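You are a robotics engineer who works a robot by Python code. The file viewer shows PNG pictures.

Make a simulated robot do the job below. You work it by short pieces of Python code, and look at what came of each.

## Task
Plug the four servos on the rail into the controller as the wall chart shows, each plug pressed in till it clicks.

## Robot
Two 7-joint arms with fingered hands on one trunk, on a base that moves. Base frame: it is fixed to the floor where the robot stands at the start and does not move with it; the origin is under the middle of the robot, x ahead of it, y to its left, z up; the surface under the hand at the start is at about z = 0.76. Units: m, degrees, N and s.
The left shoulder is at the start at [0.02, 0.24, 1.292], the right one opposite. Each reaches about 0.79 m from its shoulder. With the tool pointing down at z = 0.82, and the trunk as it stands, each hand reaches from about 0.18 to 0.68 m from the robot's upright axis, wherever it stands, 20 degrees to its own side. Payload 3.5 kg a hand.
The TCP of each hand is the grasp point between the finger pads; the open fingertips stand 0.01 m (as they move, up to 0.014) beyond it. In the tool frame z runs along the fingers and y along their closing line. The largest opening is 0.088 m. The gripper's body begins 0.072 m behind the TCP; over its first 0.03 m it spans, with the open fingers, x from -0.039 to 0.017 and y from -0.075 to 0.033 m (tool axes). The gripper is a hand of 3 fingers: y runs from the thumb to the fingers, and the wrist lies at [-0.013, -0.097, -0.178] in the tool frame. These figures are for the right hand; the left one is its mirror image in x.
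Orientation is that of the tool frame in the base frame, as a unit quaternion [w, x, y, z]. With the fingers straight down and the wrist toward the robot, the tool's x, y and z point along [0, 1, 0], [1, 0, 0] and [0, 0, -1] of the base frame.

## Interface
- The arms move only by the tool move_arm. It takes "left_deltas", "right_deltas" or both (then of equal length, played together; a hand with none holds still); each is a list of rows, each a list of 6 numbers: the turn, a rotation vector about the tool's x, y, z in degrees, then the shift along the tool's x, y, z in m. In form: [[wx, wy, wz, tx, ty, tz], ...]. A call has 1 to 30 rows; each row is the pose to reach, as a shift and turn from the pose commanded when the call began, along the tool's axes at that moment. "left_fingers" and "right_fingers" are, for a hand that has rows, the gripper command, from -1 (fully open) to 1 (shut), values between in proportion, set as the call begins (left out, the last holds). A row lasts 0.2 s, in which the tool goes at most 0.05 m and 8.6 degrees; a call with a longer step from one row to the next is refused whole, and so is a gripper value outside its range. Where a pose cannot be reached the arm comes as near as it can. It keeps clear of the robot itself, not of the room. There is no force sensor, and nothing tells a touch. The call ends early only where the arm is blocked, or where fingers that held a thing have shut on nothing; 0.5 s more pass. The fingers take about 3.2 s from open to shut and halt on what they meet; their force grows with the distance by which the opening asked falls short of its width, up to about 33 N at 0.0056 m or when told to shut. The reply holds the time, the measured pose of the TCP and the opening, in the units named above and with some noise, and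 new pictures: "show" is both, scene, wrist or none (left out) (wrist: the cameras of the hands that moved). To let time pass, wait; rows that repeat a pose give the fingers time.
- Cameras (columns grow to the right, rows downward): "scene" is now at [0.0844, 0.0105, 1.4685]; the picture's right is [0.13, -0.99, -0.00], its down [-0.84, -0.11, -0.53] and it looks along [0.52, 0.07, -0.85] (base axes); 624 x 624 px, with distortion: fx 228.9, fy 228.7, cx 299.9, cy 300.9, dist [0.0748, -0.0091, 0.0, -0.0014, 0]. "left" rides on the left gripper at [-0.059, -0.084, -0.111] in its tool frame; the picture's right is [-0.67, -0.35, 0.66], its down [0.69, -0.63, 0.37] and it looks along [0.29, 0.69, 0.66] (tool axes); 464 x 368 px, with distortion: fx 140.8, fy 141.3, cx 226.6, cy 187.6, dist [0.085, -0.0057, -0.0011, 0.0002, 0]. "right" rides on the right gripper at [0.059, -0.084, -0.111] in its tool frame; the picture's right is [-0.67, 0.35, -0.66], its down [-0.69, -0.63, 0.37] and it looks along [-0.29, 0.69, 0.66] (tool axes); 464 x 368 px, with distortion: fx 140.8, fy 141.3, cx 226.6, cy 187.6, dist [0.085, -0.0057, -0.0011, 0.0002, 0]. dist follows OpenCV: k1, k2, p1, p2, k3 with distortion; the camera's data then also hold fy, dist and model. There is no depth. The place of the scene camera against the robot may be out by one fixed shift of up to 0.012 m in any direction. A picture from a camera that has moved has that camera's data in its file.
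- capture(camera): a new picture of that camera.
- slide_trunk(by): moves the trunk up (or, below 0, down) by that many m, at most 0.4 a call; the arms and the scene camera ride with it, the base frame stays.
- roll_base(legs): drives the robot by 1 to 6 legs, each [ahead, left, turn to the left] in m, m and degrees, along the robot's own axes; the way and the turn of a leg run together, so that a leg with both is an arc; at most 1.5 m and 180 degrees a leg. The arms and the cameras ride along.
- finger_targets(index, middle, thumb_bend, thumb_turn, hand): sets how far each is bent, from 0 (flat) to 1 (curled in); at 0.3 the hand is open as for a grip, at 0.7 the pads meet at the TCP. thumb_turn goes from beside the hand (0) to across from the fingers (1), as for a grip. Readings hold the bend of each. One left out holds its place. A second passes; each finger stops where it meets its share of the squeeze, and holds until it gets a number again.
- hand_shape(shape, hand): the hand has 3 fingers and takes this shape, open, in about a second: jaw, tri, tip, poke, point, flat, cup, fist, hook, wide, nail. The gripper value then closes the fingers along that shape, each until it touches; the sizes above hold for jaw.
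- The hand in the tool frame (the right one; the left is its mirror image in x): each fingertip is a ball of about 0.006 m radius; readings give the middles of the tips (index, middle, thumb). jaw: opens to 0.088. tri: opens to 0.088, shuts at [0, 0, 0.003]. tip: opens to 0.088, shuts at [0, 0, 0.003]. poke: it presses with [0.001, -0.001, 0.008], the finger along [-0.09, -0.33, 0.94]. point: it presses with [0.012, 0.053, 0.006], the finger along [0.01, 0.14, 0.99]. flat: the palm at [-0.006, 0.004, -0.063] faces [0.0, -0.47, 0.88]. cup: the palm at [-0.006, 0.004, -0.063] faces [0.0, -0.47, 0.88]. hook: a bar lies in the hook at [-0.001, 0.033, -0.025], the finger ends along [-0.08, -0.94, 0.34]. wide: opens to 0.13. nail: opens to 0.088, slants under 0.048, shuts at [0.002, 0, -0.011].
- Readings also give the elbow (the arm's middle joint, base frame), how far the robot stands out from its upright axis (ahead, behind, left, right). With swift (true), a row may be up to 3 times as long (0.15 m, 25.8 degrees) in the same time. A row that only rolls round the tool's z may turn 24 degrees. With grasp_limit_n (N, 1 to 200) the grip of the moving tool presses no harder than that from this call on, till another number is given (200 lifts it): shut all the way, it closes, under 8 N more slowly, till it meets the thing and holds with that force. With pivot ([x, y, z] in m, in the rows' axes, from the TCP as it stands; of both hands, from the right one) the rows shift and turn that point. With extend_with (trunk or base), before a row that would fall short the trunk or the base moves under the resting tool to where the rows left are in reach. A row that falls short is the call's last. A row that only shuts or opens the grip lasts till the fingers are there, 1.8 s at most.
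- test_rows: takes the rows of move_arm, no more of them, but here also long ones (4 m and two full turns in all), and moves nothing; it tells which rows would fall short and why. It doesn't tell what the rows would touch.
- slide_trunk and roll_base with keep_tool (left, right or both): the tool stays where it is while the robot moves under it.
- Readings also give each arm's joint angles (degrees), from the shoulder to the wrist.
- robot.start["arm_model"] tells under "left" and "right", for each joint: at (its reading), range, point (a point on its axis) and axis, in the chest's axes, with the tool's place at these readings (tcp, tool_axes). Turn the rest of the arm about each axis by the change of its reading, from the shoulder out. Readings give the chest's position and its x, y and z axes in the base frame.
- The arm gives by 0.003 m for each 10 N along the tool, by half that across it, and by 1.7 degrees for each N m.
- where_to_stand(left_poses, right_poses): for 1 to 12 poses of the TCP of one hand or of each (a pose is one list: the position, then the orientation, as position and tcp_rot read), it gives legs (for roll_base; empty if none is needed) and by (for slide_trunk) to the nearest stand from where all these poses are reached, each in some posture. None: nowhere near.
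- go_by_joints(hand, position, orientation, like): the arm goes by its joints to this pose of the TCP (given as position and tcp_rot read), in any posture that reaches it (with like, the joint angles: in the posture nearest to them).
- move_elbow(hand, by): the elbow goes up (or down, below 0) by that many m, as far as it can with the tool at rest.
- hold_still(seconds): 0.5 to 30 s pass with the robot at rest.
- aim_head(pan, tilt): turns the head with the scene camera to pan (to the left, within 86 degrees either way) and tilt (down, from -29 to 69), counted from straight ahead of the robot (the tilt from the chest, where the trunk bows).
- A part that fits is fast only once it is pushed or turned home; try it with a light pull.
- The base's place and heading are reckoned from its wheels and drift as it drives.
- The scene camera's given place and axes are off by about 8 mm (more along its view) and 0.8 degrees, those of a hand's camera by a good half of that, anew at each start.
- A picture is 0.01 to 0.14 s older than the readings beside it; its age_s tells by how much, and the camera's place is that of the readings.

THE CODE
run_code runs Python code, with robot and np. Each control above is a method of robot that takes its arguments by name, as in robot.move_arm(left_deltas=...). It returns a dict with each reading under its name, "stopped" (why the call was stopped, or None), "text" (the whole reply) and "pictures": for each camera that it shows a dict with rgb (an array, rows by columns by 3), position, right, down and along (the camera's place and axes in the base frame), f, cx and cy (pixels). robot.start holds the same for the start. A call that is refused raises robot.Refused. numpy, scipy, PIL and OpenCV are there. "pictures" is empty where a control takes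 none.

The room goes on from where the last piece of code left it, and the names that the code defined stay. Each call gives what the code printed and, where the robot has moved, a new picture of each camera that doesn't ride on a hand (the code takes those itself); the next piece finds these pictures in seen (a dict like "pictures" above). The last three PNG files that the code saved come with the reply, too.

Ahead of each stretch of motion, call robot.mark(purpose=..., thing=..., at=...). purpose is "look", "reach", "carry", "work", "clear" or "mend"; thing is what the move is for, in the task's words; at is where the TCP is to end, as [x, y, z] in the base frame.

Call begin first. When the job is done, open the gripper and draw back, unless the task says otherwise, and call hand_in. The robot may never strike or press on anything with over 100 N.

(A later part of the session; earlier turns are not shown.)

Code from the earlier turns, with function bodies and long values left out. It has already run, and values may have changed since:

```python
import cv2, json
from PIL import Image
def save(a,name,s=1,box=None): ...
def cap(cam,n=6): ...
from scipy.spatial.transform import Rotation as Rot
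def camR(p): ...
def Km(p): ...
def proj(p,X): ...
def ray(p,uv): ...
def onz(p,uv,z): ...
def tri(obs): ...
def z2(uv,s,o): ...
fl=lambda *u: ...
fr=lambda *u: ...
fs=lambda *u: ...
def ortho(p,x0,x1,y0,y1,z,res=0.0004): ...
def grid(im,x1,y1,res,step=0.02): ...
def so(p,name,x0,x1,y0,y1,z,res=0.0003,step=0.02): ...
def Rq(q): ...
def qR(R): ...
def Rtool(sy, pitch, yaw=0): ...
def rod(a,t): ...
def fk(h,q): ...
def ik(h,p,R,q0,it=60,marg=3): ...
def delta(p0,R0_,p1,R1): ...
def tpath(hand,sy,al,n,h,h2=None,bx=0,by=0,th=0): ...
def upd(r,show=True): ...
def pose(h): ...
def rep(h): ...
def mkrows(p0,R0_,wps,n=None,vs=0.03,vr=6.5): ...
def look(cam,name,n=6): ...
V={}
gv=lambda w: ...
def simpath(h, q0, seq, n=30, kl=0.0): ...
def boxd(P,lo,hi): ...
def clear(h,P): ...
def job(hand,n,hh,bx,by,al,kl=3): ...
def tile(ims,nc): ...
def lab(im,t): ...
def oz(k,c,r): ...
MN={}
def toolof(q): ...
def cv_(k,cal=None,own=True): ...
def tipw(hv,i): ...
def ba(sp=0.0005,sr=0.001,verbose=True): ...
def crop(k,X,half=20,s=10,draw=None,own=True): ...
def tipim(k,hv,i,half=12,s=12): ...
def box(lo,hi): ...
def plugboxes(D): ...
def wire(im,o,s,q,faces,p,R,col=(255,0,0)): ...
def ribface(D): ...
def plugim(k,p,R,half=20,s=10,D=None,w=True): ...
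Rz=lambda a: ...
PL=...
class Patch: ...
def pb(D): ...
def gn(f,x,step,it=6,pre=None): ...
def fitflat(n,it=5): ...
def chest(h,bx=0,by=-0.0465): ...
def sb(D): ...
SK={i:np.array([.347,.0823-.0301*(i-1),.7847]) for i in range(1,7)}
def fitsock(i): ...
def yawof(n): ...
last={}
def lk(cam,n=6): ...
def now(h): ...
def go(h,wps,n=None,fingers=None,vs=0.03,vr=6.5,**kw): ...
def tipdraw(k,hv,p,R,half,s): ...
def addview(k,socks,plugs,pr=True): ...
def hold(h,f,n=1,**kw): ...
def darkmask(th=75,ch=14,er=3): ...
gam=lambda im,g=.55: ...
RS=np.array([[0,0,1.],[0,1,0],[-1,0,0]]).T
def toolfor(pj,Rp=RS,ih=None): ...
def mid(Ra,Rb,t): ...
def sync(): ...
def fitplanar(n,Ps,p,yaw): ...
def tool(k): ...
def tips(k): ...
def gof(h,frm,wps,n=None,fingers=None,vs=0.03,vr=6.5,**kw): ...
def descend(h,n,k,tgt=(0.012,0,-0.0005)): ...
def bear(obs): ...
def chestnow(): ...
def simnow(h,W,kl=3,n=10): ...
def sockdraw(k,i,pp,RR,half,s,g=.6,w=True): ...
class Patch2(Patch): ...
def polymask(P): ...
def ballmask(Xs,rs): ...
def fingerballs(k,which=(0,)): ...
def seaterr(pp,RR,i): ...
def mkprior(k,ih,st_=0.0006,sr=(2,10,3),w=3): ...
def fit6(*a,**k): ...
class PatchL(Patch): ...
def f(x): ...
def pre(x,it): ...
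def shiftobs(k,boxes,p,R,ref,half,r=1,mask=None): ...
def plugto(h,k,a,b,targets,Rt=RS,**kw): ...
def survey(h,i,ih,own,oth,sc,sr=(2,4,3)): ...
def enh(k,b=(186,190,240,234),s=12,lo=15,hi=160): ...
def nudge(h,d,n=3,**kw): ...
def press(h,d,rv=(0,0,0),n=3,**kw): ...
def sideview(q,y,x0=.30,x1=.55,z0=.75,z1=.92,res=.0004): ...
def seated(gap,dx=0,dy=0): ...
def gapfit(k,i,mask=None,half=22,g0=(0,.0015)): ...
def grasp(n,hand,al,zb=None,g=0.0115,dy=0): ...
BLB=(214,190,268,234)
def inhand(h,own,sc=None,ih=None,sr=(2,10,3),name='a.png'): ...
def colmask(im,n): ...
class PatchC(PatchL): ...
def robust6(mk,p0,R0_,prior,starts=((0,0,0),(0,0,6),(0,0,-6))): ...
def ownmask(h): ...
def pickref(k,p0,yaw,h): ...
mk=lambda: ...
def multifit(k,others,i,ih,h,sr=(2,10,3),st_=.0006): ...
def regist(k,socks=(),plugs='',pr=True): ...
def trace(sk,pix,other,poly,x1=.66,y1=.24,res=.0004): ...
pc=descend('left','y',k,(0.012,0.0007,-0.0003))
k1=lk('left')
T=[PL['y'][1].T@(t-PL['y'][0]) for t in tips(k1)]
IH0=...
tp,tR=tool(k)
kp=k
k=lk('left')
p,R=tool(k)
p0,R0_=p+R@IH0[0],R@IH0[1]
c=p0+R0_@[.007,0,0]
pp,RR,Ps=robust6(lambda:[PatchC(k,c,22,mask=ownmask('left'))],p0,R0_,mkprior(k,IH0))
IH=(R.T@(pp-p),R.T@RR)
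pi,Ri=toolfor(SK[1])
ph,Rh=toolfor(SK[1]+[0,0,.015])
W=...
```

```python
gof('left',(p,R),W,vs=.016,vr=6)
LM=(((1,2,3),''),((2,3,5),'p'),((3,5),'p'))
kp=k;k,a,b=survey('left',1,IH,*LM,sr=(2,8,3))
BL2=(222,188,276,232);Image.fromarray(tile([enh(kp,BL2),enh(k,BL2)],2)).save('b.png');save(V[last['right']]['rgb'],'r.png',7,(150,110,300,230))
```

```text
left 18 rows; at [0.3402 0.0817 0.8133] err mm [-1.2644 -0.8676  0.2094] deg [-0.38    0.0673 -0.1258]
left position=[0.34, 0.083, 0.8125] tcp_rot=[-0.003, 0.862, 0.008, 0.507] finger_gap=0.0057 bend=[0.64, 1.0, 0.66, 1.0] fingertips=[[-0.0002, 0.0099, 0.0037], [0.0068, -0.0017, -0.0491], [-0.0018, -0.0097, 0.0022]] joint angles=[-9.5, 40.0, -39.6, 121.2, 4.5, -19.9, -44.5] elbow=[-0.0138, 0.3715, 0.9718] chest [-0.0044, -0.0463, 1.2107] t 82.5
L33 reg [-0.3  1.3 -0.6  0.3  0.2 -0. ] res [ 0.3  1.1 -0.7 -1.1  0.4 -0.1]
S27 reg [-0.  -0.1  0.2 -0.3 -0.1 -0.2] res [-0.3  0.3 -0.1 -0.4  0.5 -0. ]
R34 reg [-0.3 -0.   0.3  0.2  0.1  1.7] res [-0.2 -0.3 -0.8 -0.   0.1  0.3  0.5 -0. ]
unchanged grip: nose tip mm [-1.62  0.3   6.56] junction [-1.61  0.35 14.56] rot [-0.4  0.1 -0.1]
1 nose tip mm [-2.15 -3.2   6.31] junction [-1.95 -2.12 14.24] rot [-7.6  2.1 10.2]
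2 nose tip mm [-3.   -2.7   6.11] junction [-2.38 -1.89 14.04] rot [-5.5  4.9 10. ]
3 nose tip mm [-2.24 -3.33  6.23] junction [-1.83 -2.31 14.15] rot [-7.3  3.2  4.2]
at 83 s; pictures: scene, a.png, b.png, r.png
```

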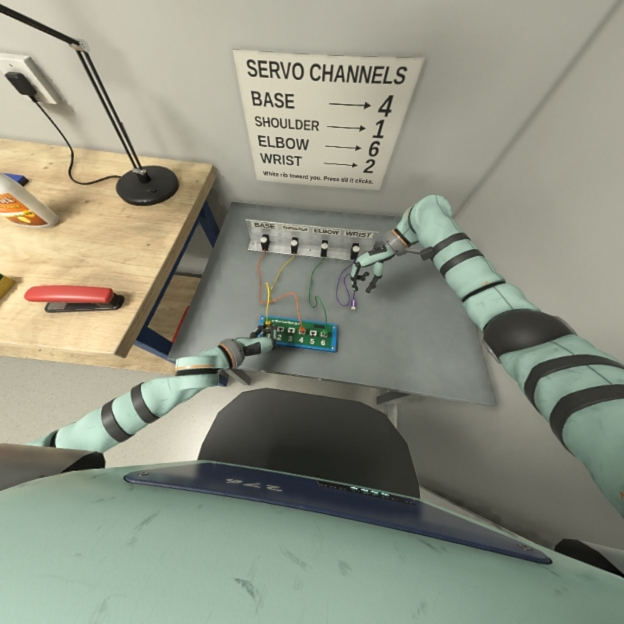

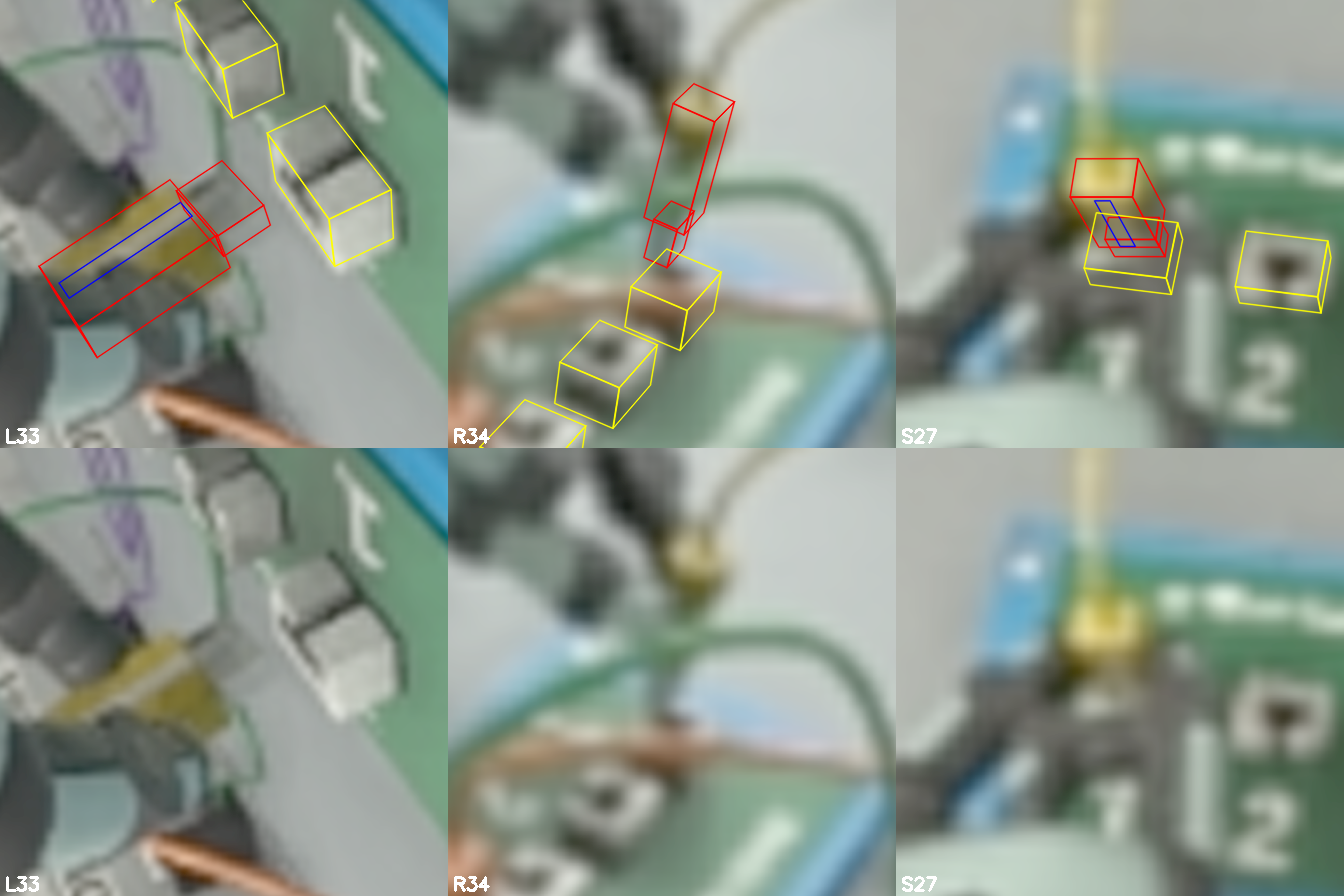

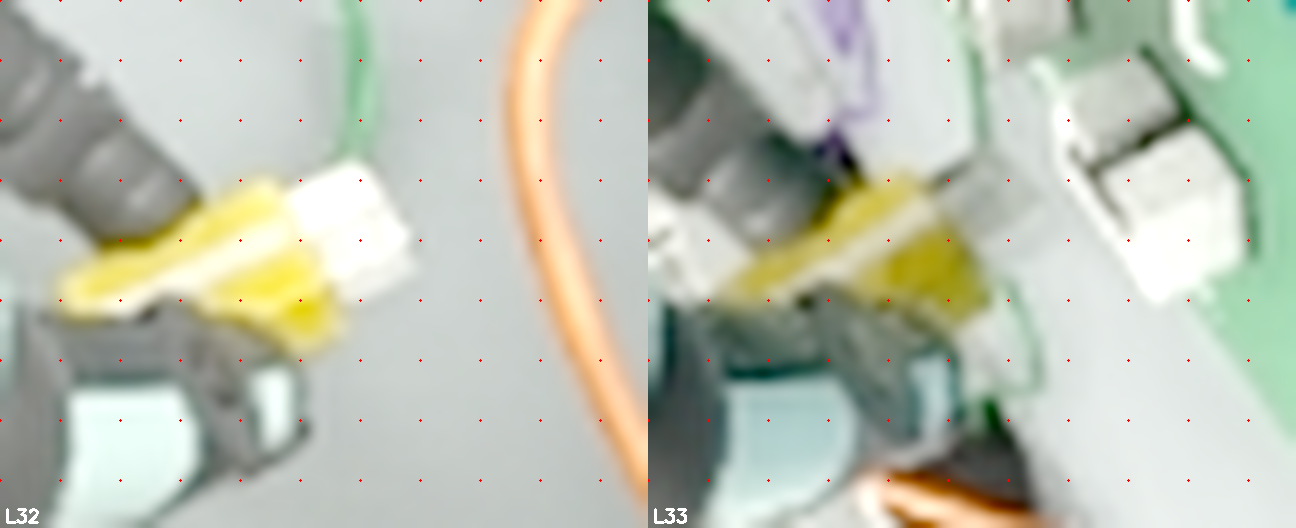

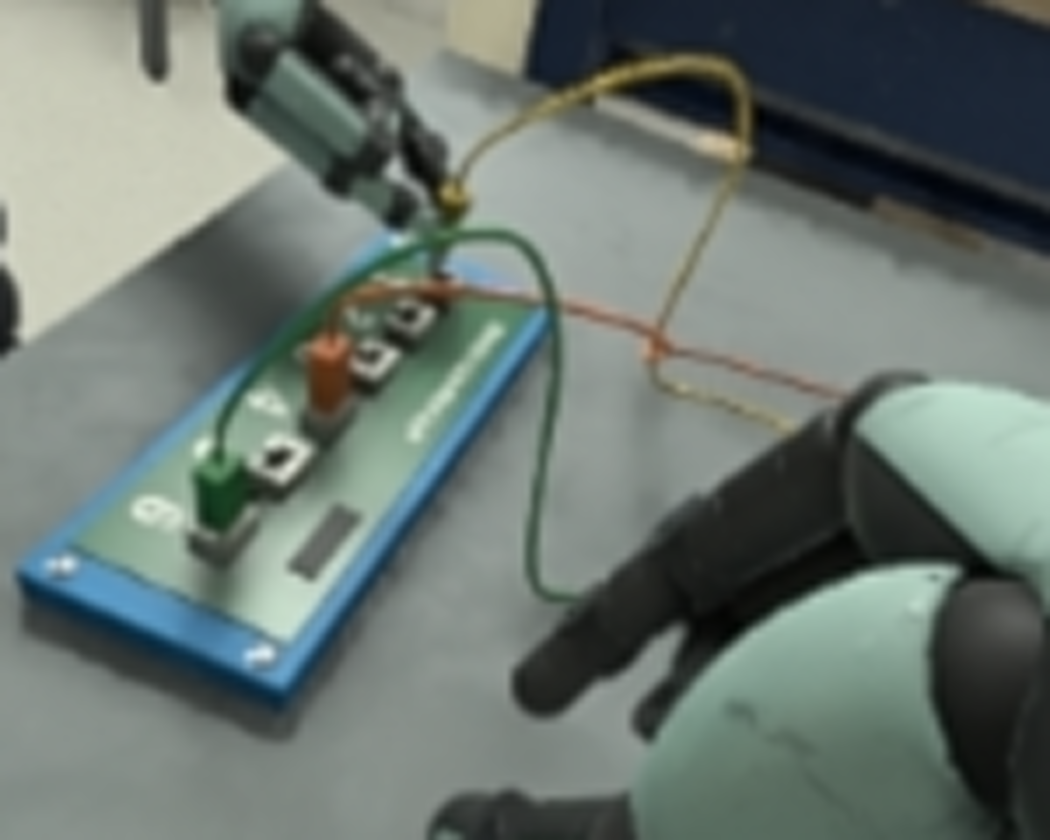

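```python
b=Rot.from_rotvec(np.radians([-6.8,3,4])).as_matrix()@RS;a=SK[1]+np.array([-.0023,-.0031,.0062])+b@[.008,0,0]
robot.mark(purpose='work',thing='plug of the shoulder servo into channel 1',at=[float(v) for v in toolfor(SK[1])[0]])
r,IH=plugto('left',k,a,b,[SK[1]+[0,0,.008+.002]],n=4)
kp=k;k,a,b=survey('left',1,IH,*LM,sr=(2,5,3))
Image.fromarray(tile([enh(kp,BL2),enh(k,BL2)],2)).save('b.png')
```

```text
left 4 rows; at [0.3413 0.0832 0.8103] err mm [ 0.0665 -0.6799  1.944 ] deg [0.2481 0.1589 0.069 ]
left position=[0.3421, 0.0829, 0.8084] tcp_rot=[-0.037, 0.846, -0.054, 0.529] finger_gap=0.0057 bend=[0.64, 1.0, 0.66, 1.0] fingertips=[[-0.0002, 0.0099, 0.0037], [0.0068, -0.0017, -0.0491], [0.0, -0.0111, 0.0024]] joint angles=[-6.9, 42.1, -42.4, 120.9, 3.0, -22.4, -47.3] elbow=[-0.0008, 0.3809, 0.9727] chest [-0.0044, -0.0463, 1.2107] t 83.8
L34 reg [-0.6  1.5 -1.6  0.3  0.3 -0.2] res [ 0.3  0.2  0.2  0.7 -0.4 -2.2]
S28 reg [-0.  -0.1  0.1 -0.3 -0.1 -0.2] res [ 0.1  0.3 -0.4 -0.3  0.4 -0. ]
R35 reg [-0.3 -0.2  0.5  0.1  0.1  1.5] res [ 0.2  0.2 -1.8 -1.  -0.   0.3  0.5  0. ]
unchanged grip: nose tip mm [-0.58  0.91  2.29] junction [-0.56  0.87 10.29] rot [0.3 0.2 0.1]
1 nose tip mm [2.14 0.9  2.72] junction [ 1.08  0.67 10.64] rot [ 1.3 -7.7  4.4]
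2 nose tip mm [0.12 1.97 2.81] junction [ 0.21  1.09 10.76] rot [6.4 0.3 5.3]
3 nose tip mm [-0.3   2.42  2.48] junction [-0.13  1.59 10.43] rot [ 5.9  1.3 -0.8]
at 84 s; pictures: scene, a.png, b.png
```

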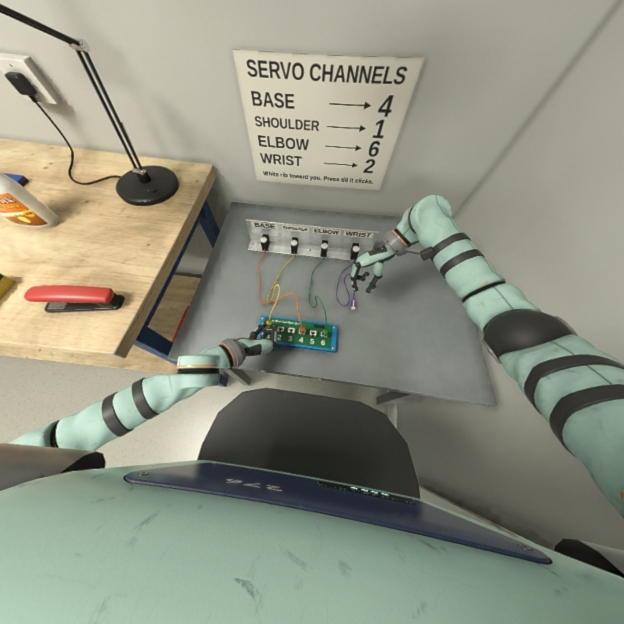

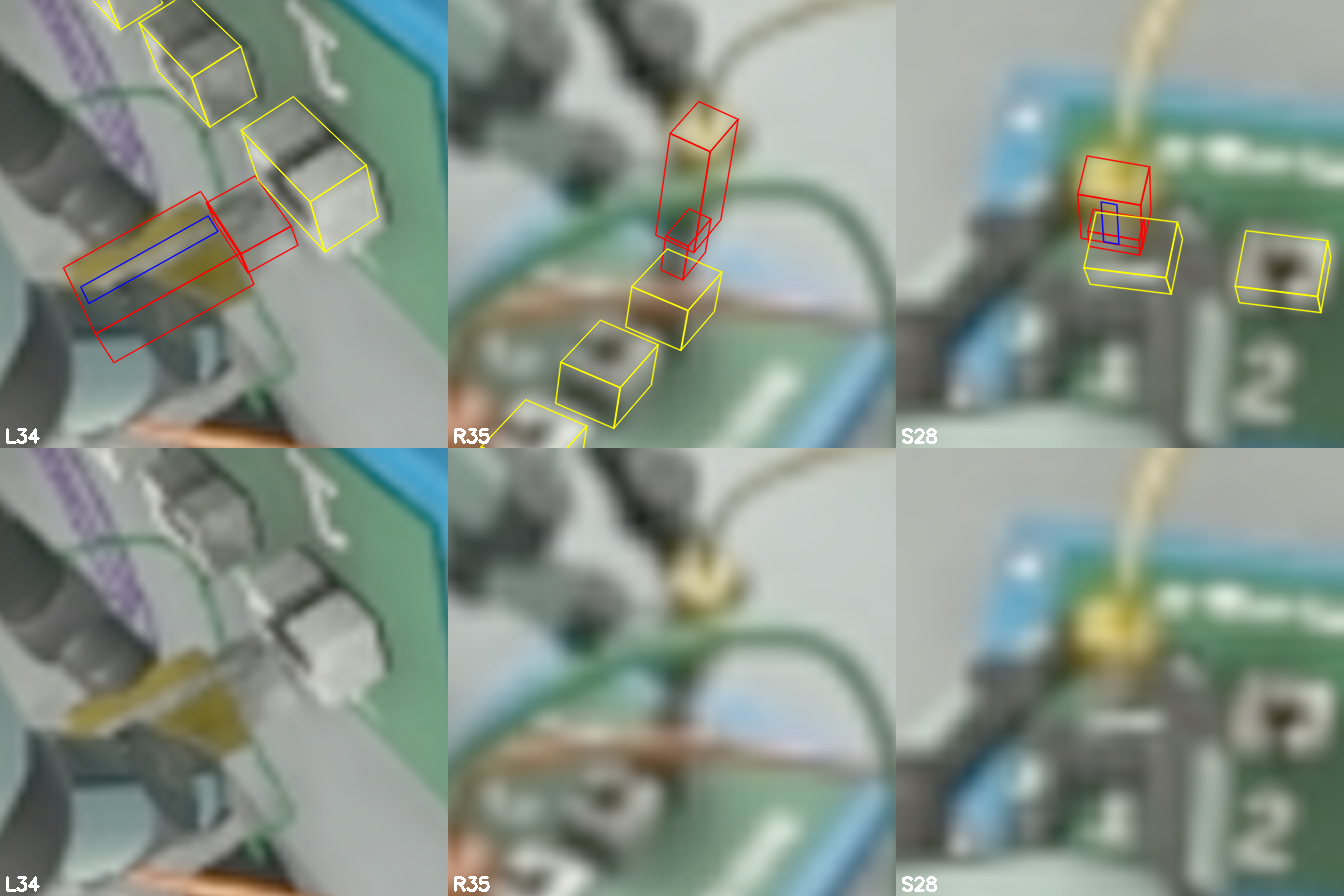

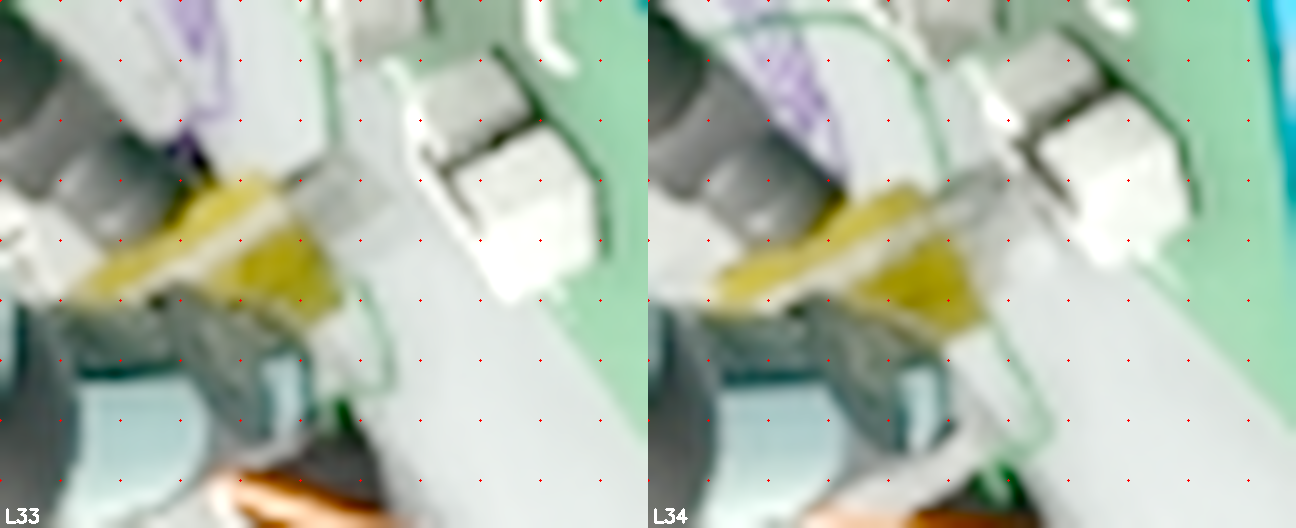

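```python
b=Rot.from_rotvec(np.radians([5.8,0.3,1.5])).as_matrix()@RS;a=SK[1]+np.array([0.0001,.0021,.0026])+b@[.008,0,0]
Rt=Rot.from_rotvec(np.radians([3.8,0,0])).as_matrix()@RS
r,IH=plugto('left',k,a,b,[SK[1]+[0,0,.0013]+Rt@[.008,0,0]],Rt,n=2)
kp=k;k,a,b=survey('left',1,IH,*LM,sr=(2,3,4))
Image.fromarray(tile([enh(kp,BL2),enh(k,BL2),enh('L22',BL2)],2)).save('b.png')
```

```text
left 2 rows; at [0.3418 0.0824 0.807 ] err mm [ 1.2757 -1.1257 -0.3315] deg [0.0501 0.1902 0.2075]
left position=[0.3415, 0.0844, 0.8072] tcp_rot=[-0.017, 0.846, -0.055, 0.53] finger_gap=0.0057 bend=[0.64, 1.0, 0.66, 1.0] fingertips=[[-0.0002, 0.0099, 0.0037], [0.0068, -0.0017, -0.0491], [0.0, -0.0111, 0.0024]] joint angles=[-6.3, 43.4, -42.9, 119.8, 3.2, -18.2, -47.6] elbow=[0.0039, 0.3876, 0.9798] chest [-0.0043, -0.0462, 1.2107] t 84.5
L35 reg [-1.5  2.5 -0.1  0.2  0.1 -0.5] res [ 0.4  2.1 -0.  -0.3 -0.5 -1.9]
S29 reg [ 0.  -0.1  0.1 -0.3 -0.1 -0.1] res [-0.   0.5 -0.2 -0.5  0.3 -0. ]
R36 reg [-0.3  0.   0.3 -0.   0.   1.7] res [ 0.2  0.3 -1.6 -0.4 -0.2  0.   0.7 -0.1]
unchanged grip: nose tip mm [-0.3   1.33  0.85] junction [-0.27  0.8   8.83] rot [3.9 0.2 0.2]
1 nose tip mm [-0.82  1.85  1.35] junction [-0.8   1.17  9.32] rot [ 4.9 -0.3 10.1]
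2 nose tip mm [-0.56  2.19  1.15] junction [-0.28  1.23  9.09] rot [6.9 1.9 1.1]
3 nose tip mm [-0.43  2.17  1.18] junction [-0.28  1.21  9.13] rot [6.9 1.  1.2]
at 85 s; pictures: scene, a.png, b.png
```

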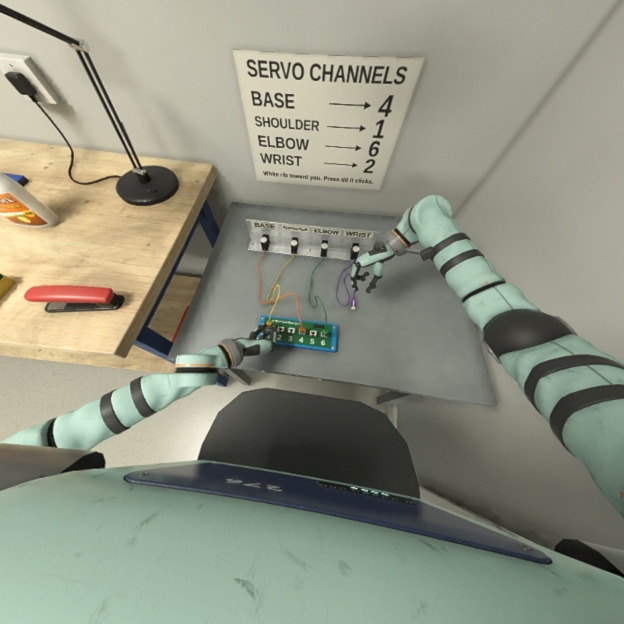

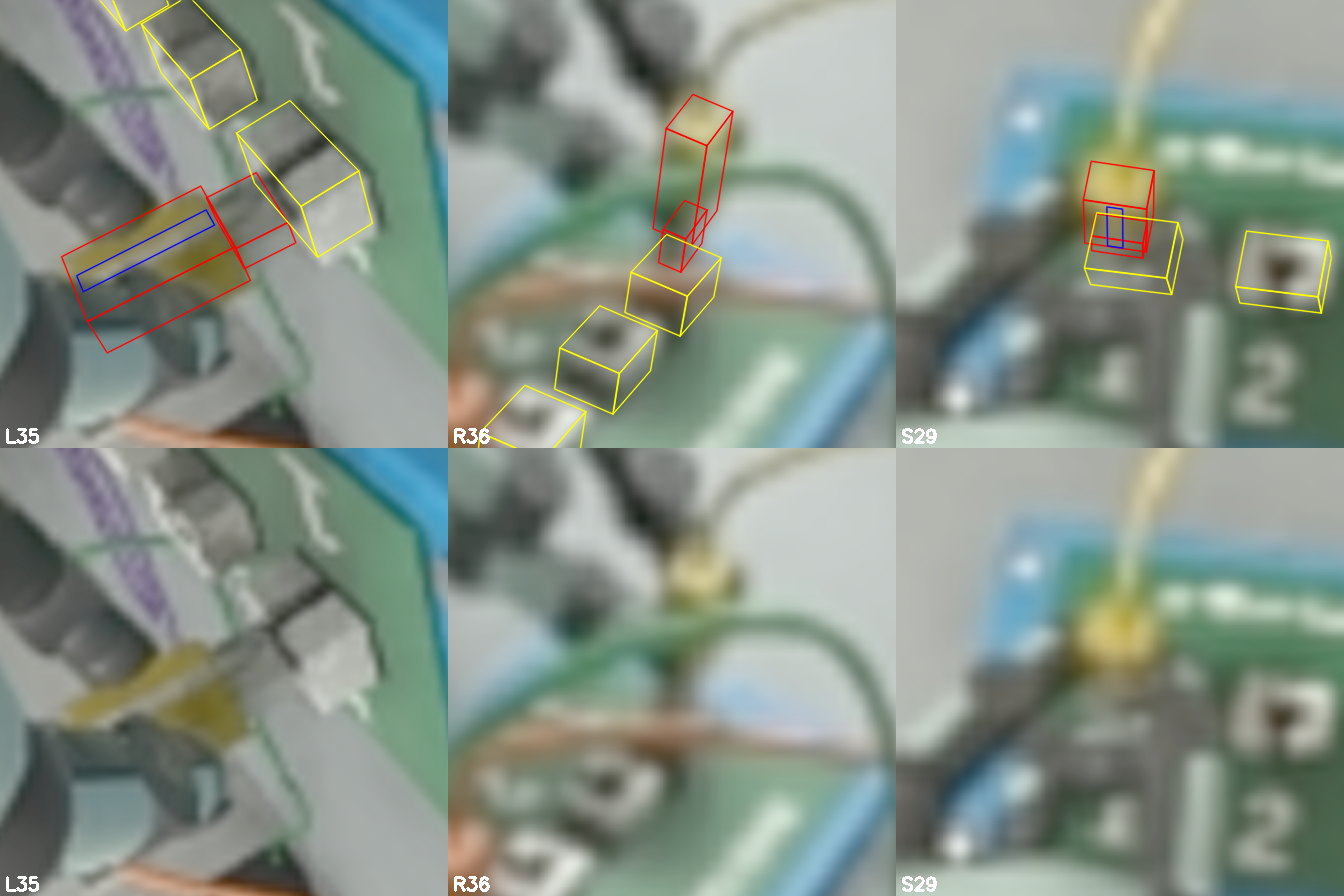

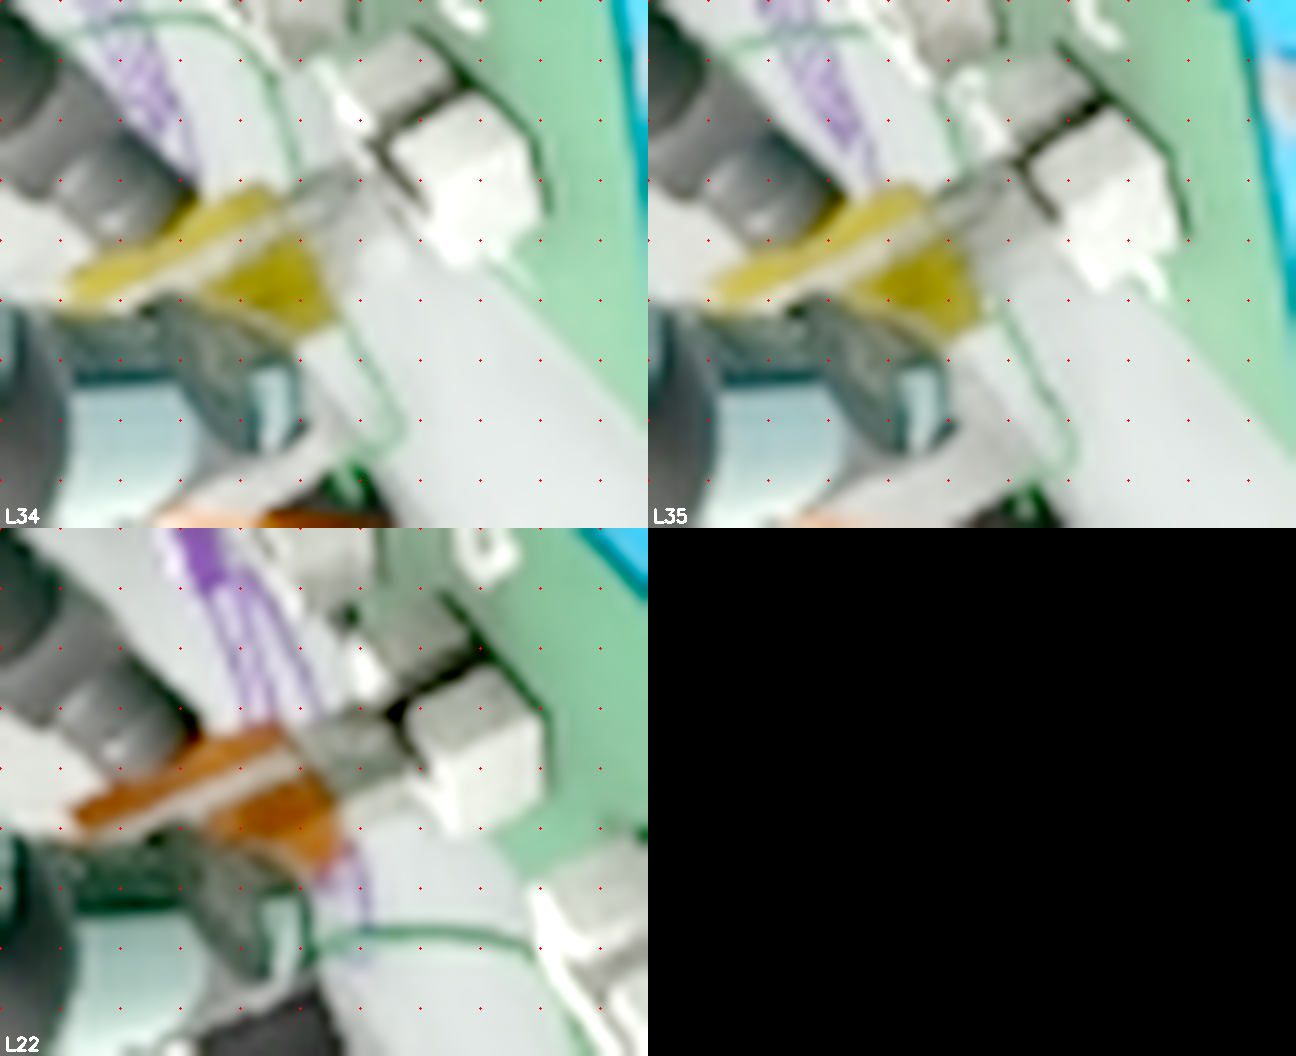

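```python
p,R=now('left');D=Rot.from_rotvec(np.radians([-3,0,0])).as_matrix()
gof('left',(p,R),[(p+[.0002,-.001,-.0005],R),(p+[.0002,-.001,-.003],R),(p+[.0004,0,-.0065],D@R)],n=5,vs=.002,vr=6)
kp=k;k,a,b=survey('left',1,IH,((1,2,3),'p'),*LM[1:],sr=(2,4,4))
Image.fromarray(tile([enh(kp,BL2),enh(k,BL2),enh('L22',BL2),enh('L23',BL2)],2)).save('b.png')
```

```text
left 5 rows; at [0.3417 0.0822 0.8026] err mm [-0.47   -0.229   2.0704] deg [ 0.0073 -0.4364 -0.094 ]
left position=[0.3413, 0.0826, 0.8002] tcp_rot=[0.005, 0.844, -0.041, 0.534] finger_gap=0.0057 bend=[0.64, 1.0, 0.66, 1.0] fingertips=[[-0.0002, 0.0099, 0.0037], [0.0068, -0.0017, -0.0491], [0.0019, -0.0098, 0.0028]] joint angles=[-6.7, 43.0, -42.5, 117.2, 2.0, -12.4, -48.1] elbow=[0.0005, 0.385, 0.9772] chest [-0.0049, -0.0468, 1.2108] t 86.0
L36 reg [-1.4  2.1 -0.6  0.2  0.1 -0.4] res [-0.   3.9  0.9 -0.5 -0.7 -1.6 -0.1  0.1]
S30 reg [ 0.2 -0.2  0.  -0.2 -0.2 -0.1] res [ 0.1  0.2 -0.1 -0.5  0.1  0.2]
R37 reg [ 0.3 -0.3 -0.3 -0.3 -0.3  0.6] res [ 0.2  0.  -1.4 -0.3  0.3  0.4  0.3  0. ]
unchanged grip: nose tip mm [-0.18 -0.39 -4.  ] junction [-0.21 -0.51  4.  ] rot [ 0.9 -0.2  0.1]
1 nose tip mm [-1.46  1.77 -1.15] junction [-0.99  0.58  6.74] rot [8.8 2.7 9. ]
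2 nose tip mm [-0.16  0.87 -1.54] junction [ 0.31 -0.38  6.35] rot [9.1 3.  5.6]
3 nose tip mm [-0.88  1.24 -1.59] junction [-0.29  0.07  6.3 ] rot [8.6 3.9 4.8]
at 86 s; pictures: scene, a.png, b.png
```

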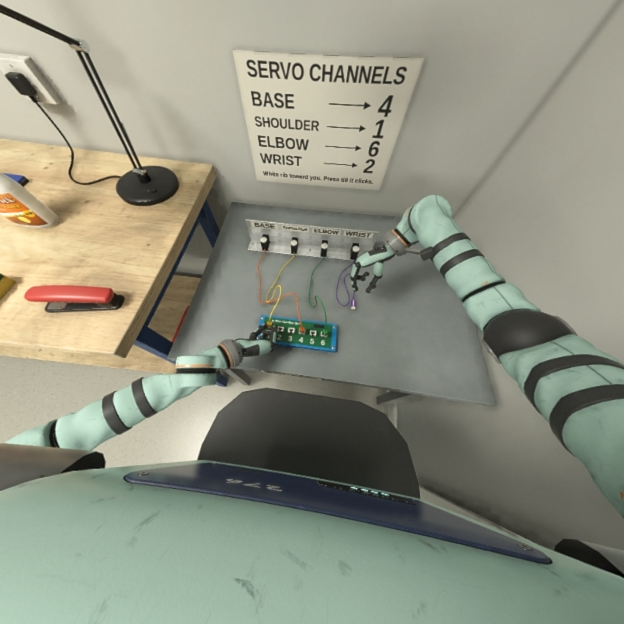

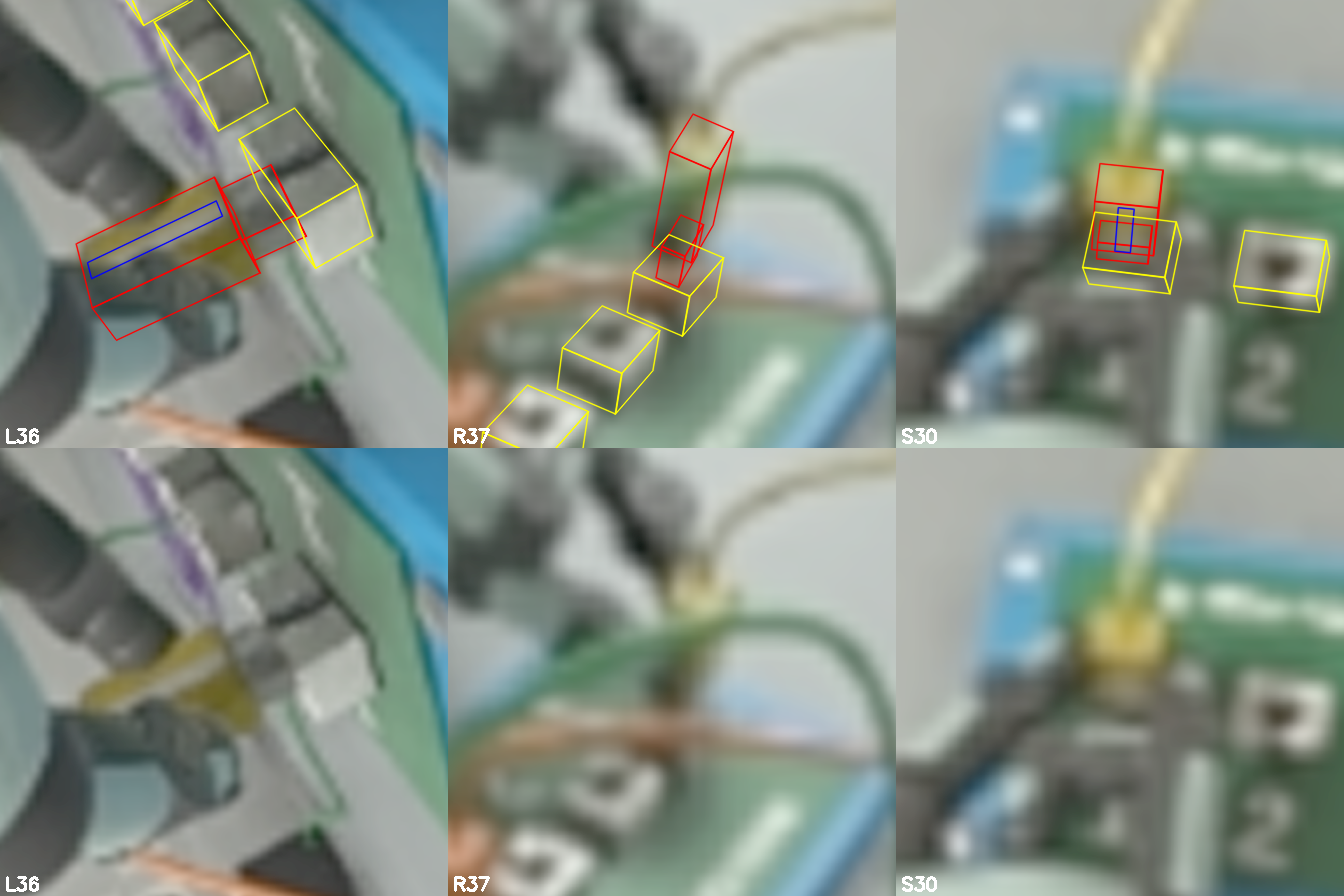

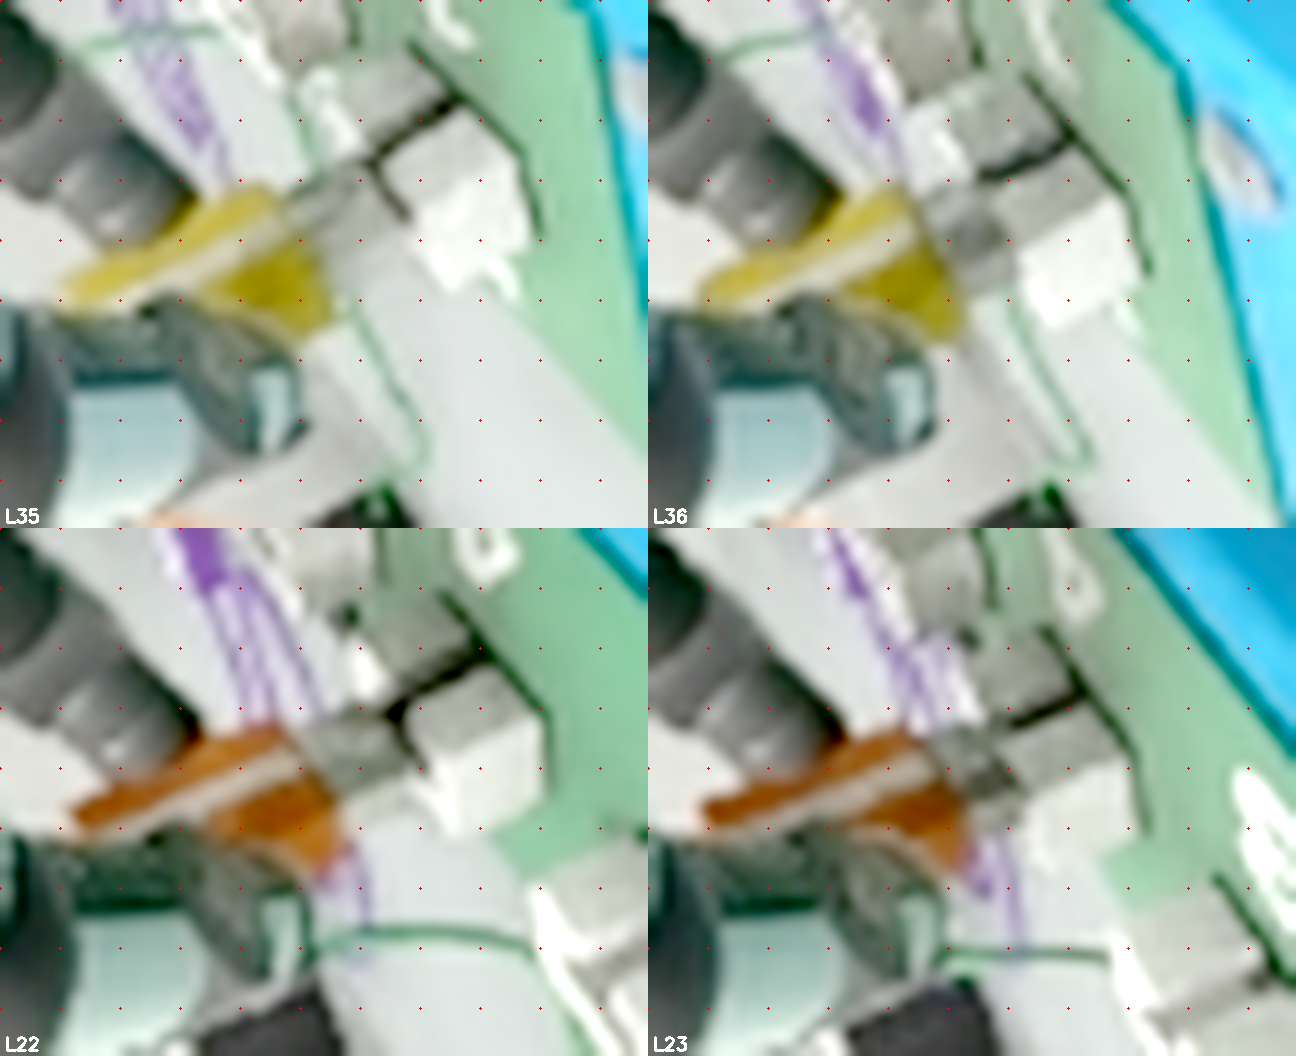

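```python
tp,tR=tool(k);IH=(tR.T@(a-tp),tR.T@b)
press('left',[0.0002,.0019,-.004],(-2,0,0),n=3)
kp=k;k,a,b=survey('left',1,IH,((1,2,3),'p'),*LM[1:],sr=(2,4,4))
Image.fromarray(tile([enh(kp,BL2),enh(k,BL2)],2)).save('b.png')
```

```text
left 3 rows; at [0.3408 0.0838 0.7997] err mm [-1.1529 -0.3504  1.1141] deg [-0.6049  0.0154 -0.1564]
left position=[0.3417, 0.0832, 0.798] tcp_rot=[0.025, 0.843, -0.03, 0.536] finger_gap=0.0054 bend=[0.64, 1.0, 0.67, 1.0] fingertips=[[-0.0005, 0.0112, 0.0032], [0.0068, -0.0017, -0.0491], [0.0009, -0.008, 0.0027]] joint angles=[-7.0, 43.1, -42.3, 115.4, 1.5, -7.6, -48.4] elbow=[0.0011, 0.3863, 0.9803] chest [-0.0058, -0.0467, 1.2121] t 87.0
L37 reg [ 0.   1.  -0.9 -0.4 -0.7  0.5] res [-0.9  4.2  1.1 -1.2  1.  -1.6 -5.4  8.5]
S31 reg [ 0.1 -0.2  0.  -0.3 -0.1 -0.3] res [ 0.  -0.1 -0.  -0.1  0.1  0.2]
R38 reg [ 0.1 -0.3 -0.2 -0.3 -0.2  0.3] res [ 0.4  0.4 -1.3 -0.6  0.1  0.3  0.1  0. ]
unchanged grip: nose tip mm [ 0.79  0.2  -5.48] junction [ 1.37 -0.61  2.46] rot [6.  3.9 4.6]
1 nose tip mm [-0.01 -0.42 -5.91] junction [ 0.53 -1.2   2.03] rot [5.9 3.4 8.4]
2 nose tip mm [ 3.85 -3.38 -5.51] junction [ 2.72 -2.85  2.4 ] rot [-4.4 -7.8  8.7]
3 nose tip mm [ 4.   -3.48 -5.33] junction [ 2.9  -2.99  2.58] rot [-4.  -7.6  6.8]
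at 87 s; pictures: scene, a.png, b.png
```

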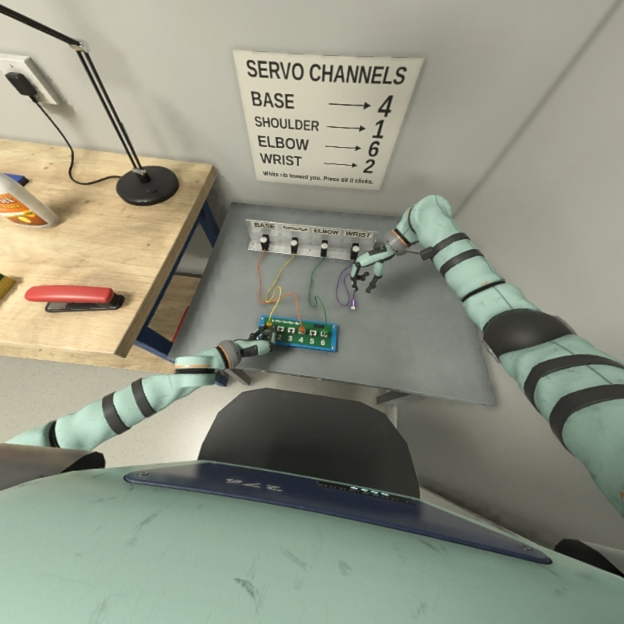

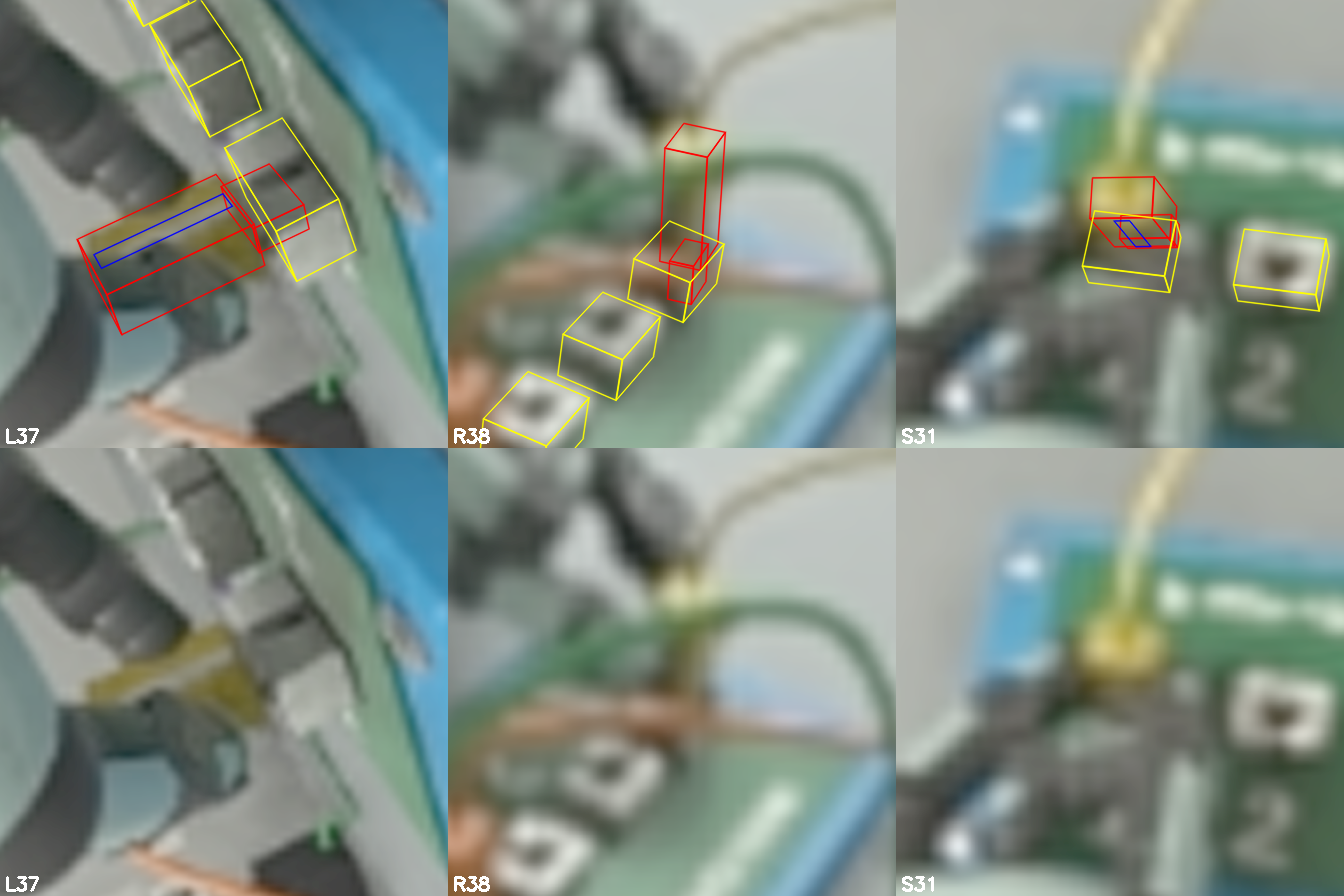

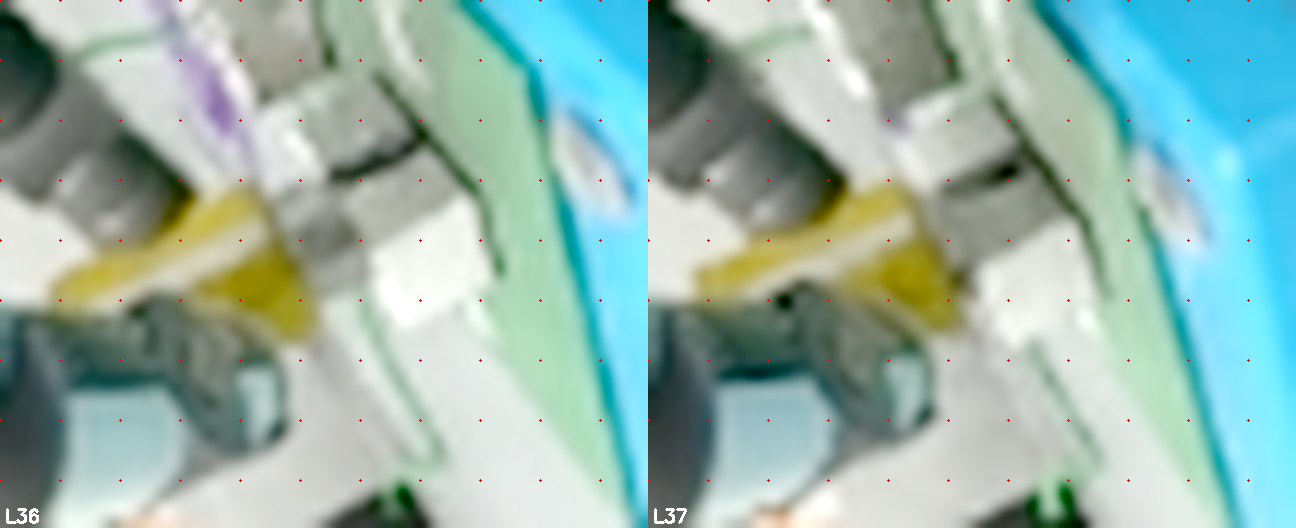

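```python
press('left',[0,0,-.0085],n=5)
kp=k;k=lk('left',12);regist(k,(2,3),'')
P=gapfit(k,1,ownmask('left'))
Image.fromarray(tile([enh(k,BL2),enh('L26',BL2)],2)).save('b.png')
```

```text
left 5 rows; at [0.3406 0.084  0.795 ] err mm [-1.283   1.062   4.7187] deg [-0.1517 -0.131   0.0206]
left position=[0.3408, 0.084, 0.7921] tcp_rot=[0.025, 0.842, -0.03, 0.537] finger_gap=0.0054 bend=[0.64, 1.0, 0.67, 1.0] fingertips=[[-0.0006, 0.0096, 0.0037], [0.0068, -0.0017, -0.0491], [0.0024, -0.0089, 0.002]] joint angles=[-7.1, 42.5, -42.4, 113.9, 0.8, -6.1, -49.0] elbow=[-0.0007, 0.3821, 0.9733] chest [-0.0062, -0.0462, 1.2121] t 88.8
L38 reg [ 0.3 -0.1 -0.9 -0.1  0.2  0.2] res [ 0.7 -2.1 -0.6  4.6]
L38 shift,gap,side mm [ 0.33 -0.09  1.64  1.34] sd [0.13 0.15 0.34 0.19] 1.16
L38 shift,gap,side mm [ 0.26 -0.07  1.53  1.42] sd [0.12 0.15 0.32 0.19] 1.17
at 89 s; pictures: scene, b.png
```

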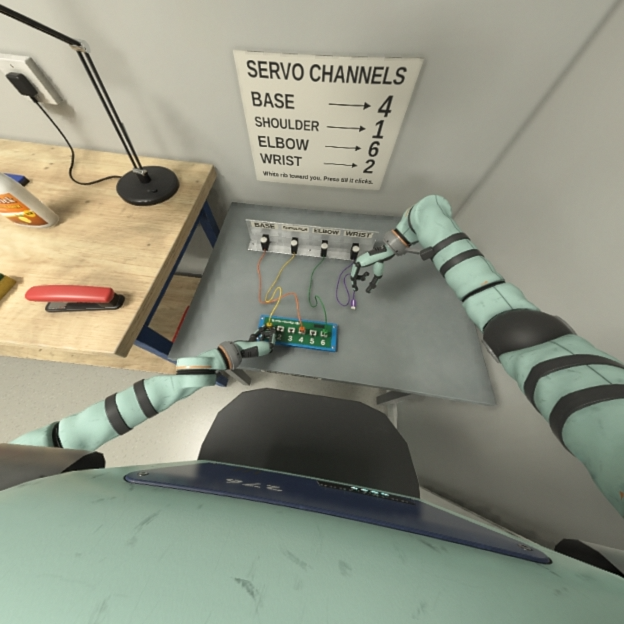

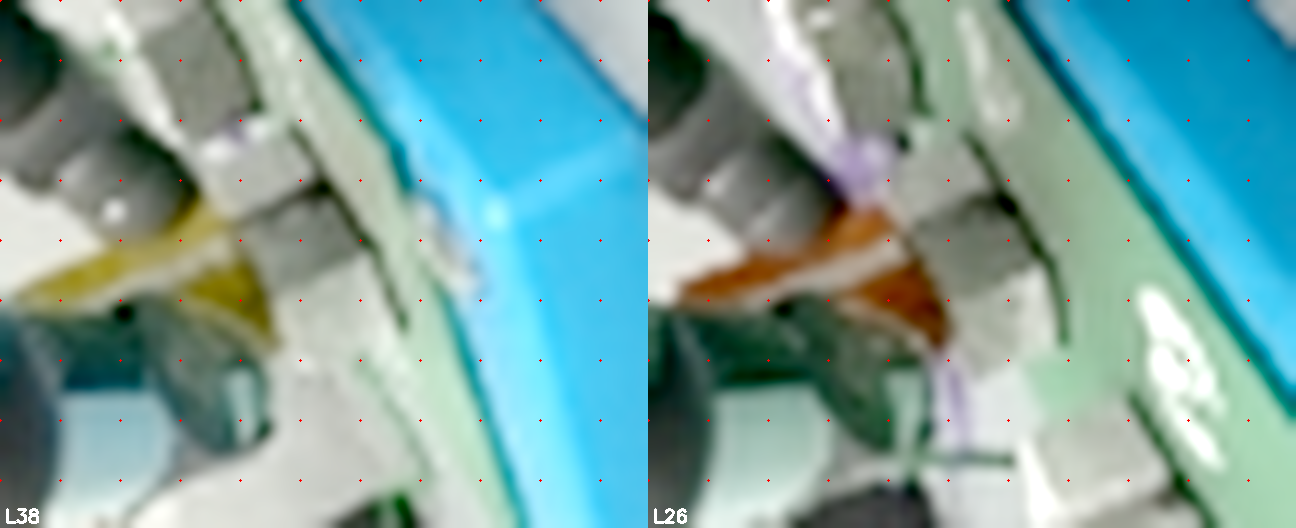

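```python
press('left',[0,0,.0135],n=4)
kp=k;k=lk('left',12);regist(k,(2,3),'')
P=gapfit(k,1,ownmask('left'))
Image.fromarray(tile([enh(k,BL2),enh('L27',BL2)],2)).save('b.png')
```

```text
left 4 rows; at [0.3435 0.0844 0.8015] err mm [ 2.8687  0.4681 -6.9542] deg [0.4519 0.4428 0.0102]
left position=[0.3436, 0.0854, 0.7997] tcp_rot=[0.023, 0.845, -0.032, 0.534] finger_gap=0.0054 bend=[0.65, 1.0, 0.67, 0.98] fingertips=[[-0.0009, 0.0087, 0.0042], [0.0068, -0.0017, -0.0491], [-0.0061, -0.01, 0.0016]] joint angles=[-6.8, 43.5, -42.3, 116.1, 1.8, -8.6, -47.9] elbow=[-0.0017, 0.3889, 0.977] chest [-0.0038, -0.0449, 1.2114] t 90.0
L39 reg [-0.2  0.  -0.5  0.6  0.1 -0.2] res [-1.4  1.3  4.9 -3.4]
L39 shift,gap,side mm [ 0.03 -0.54 -2.17  0.48] sd [0.14 0.14 0.26 0.2 ] 1.34
L39 shift,gap,side mm [ 0.4   0.8   2.24 -0.64] sd [0.15 0.17 0.31 0.23] 1.32
at 90 s; pictures: scene, b.png
```

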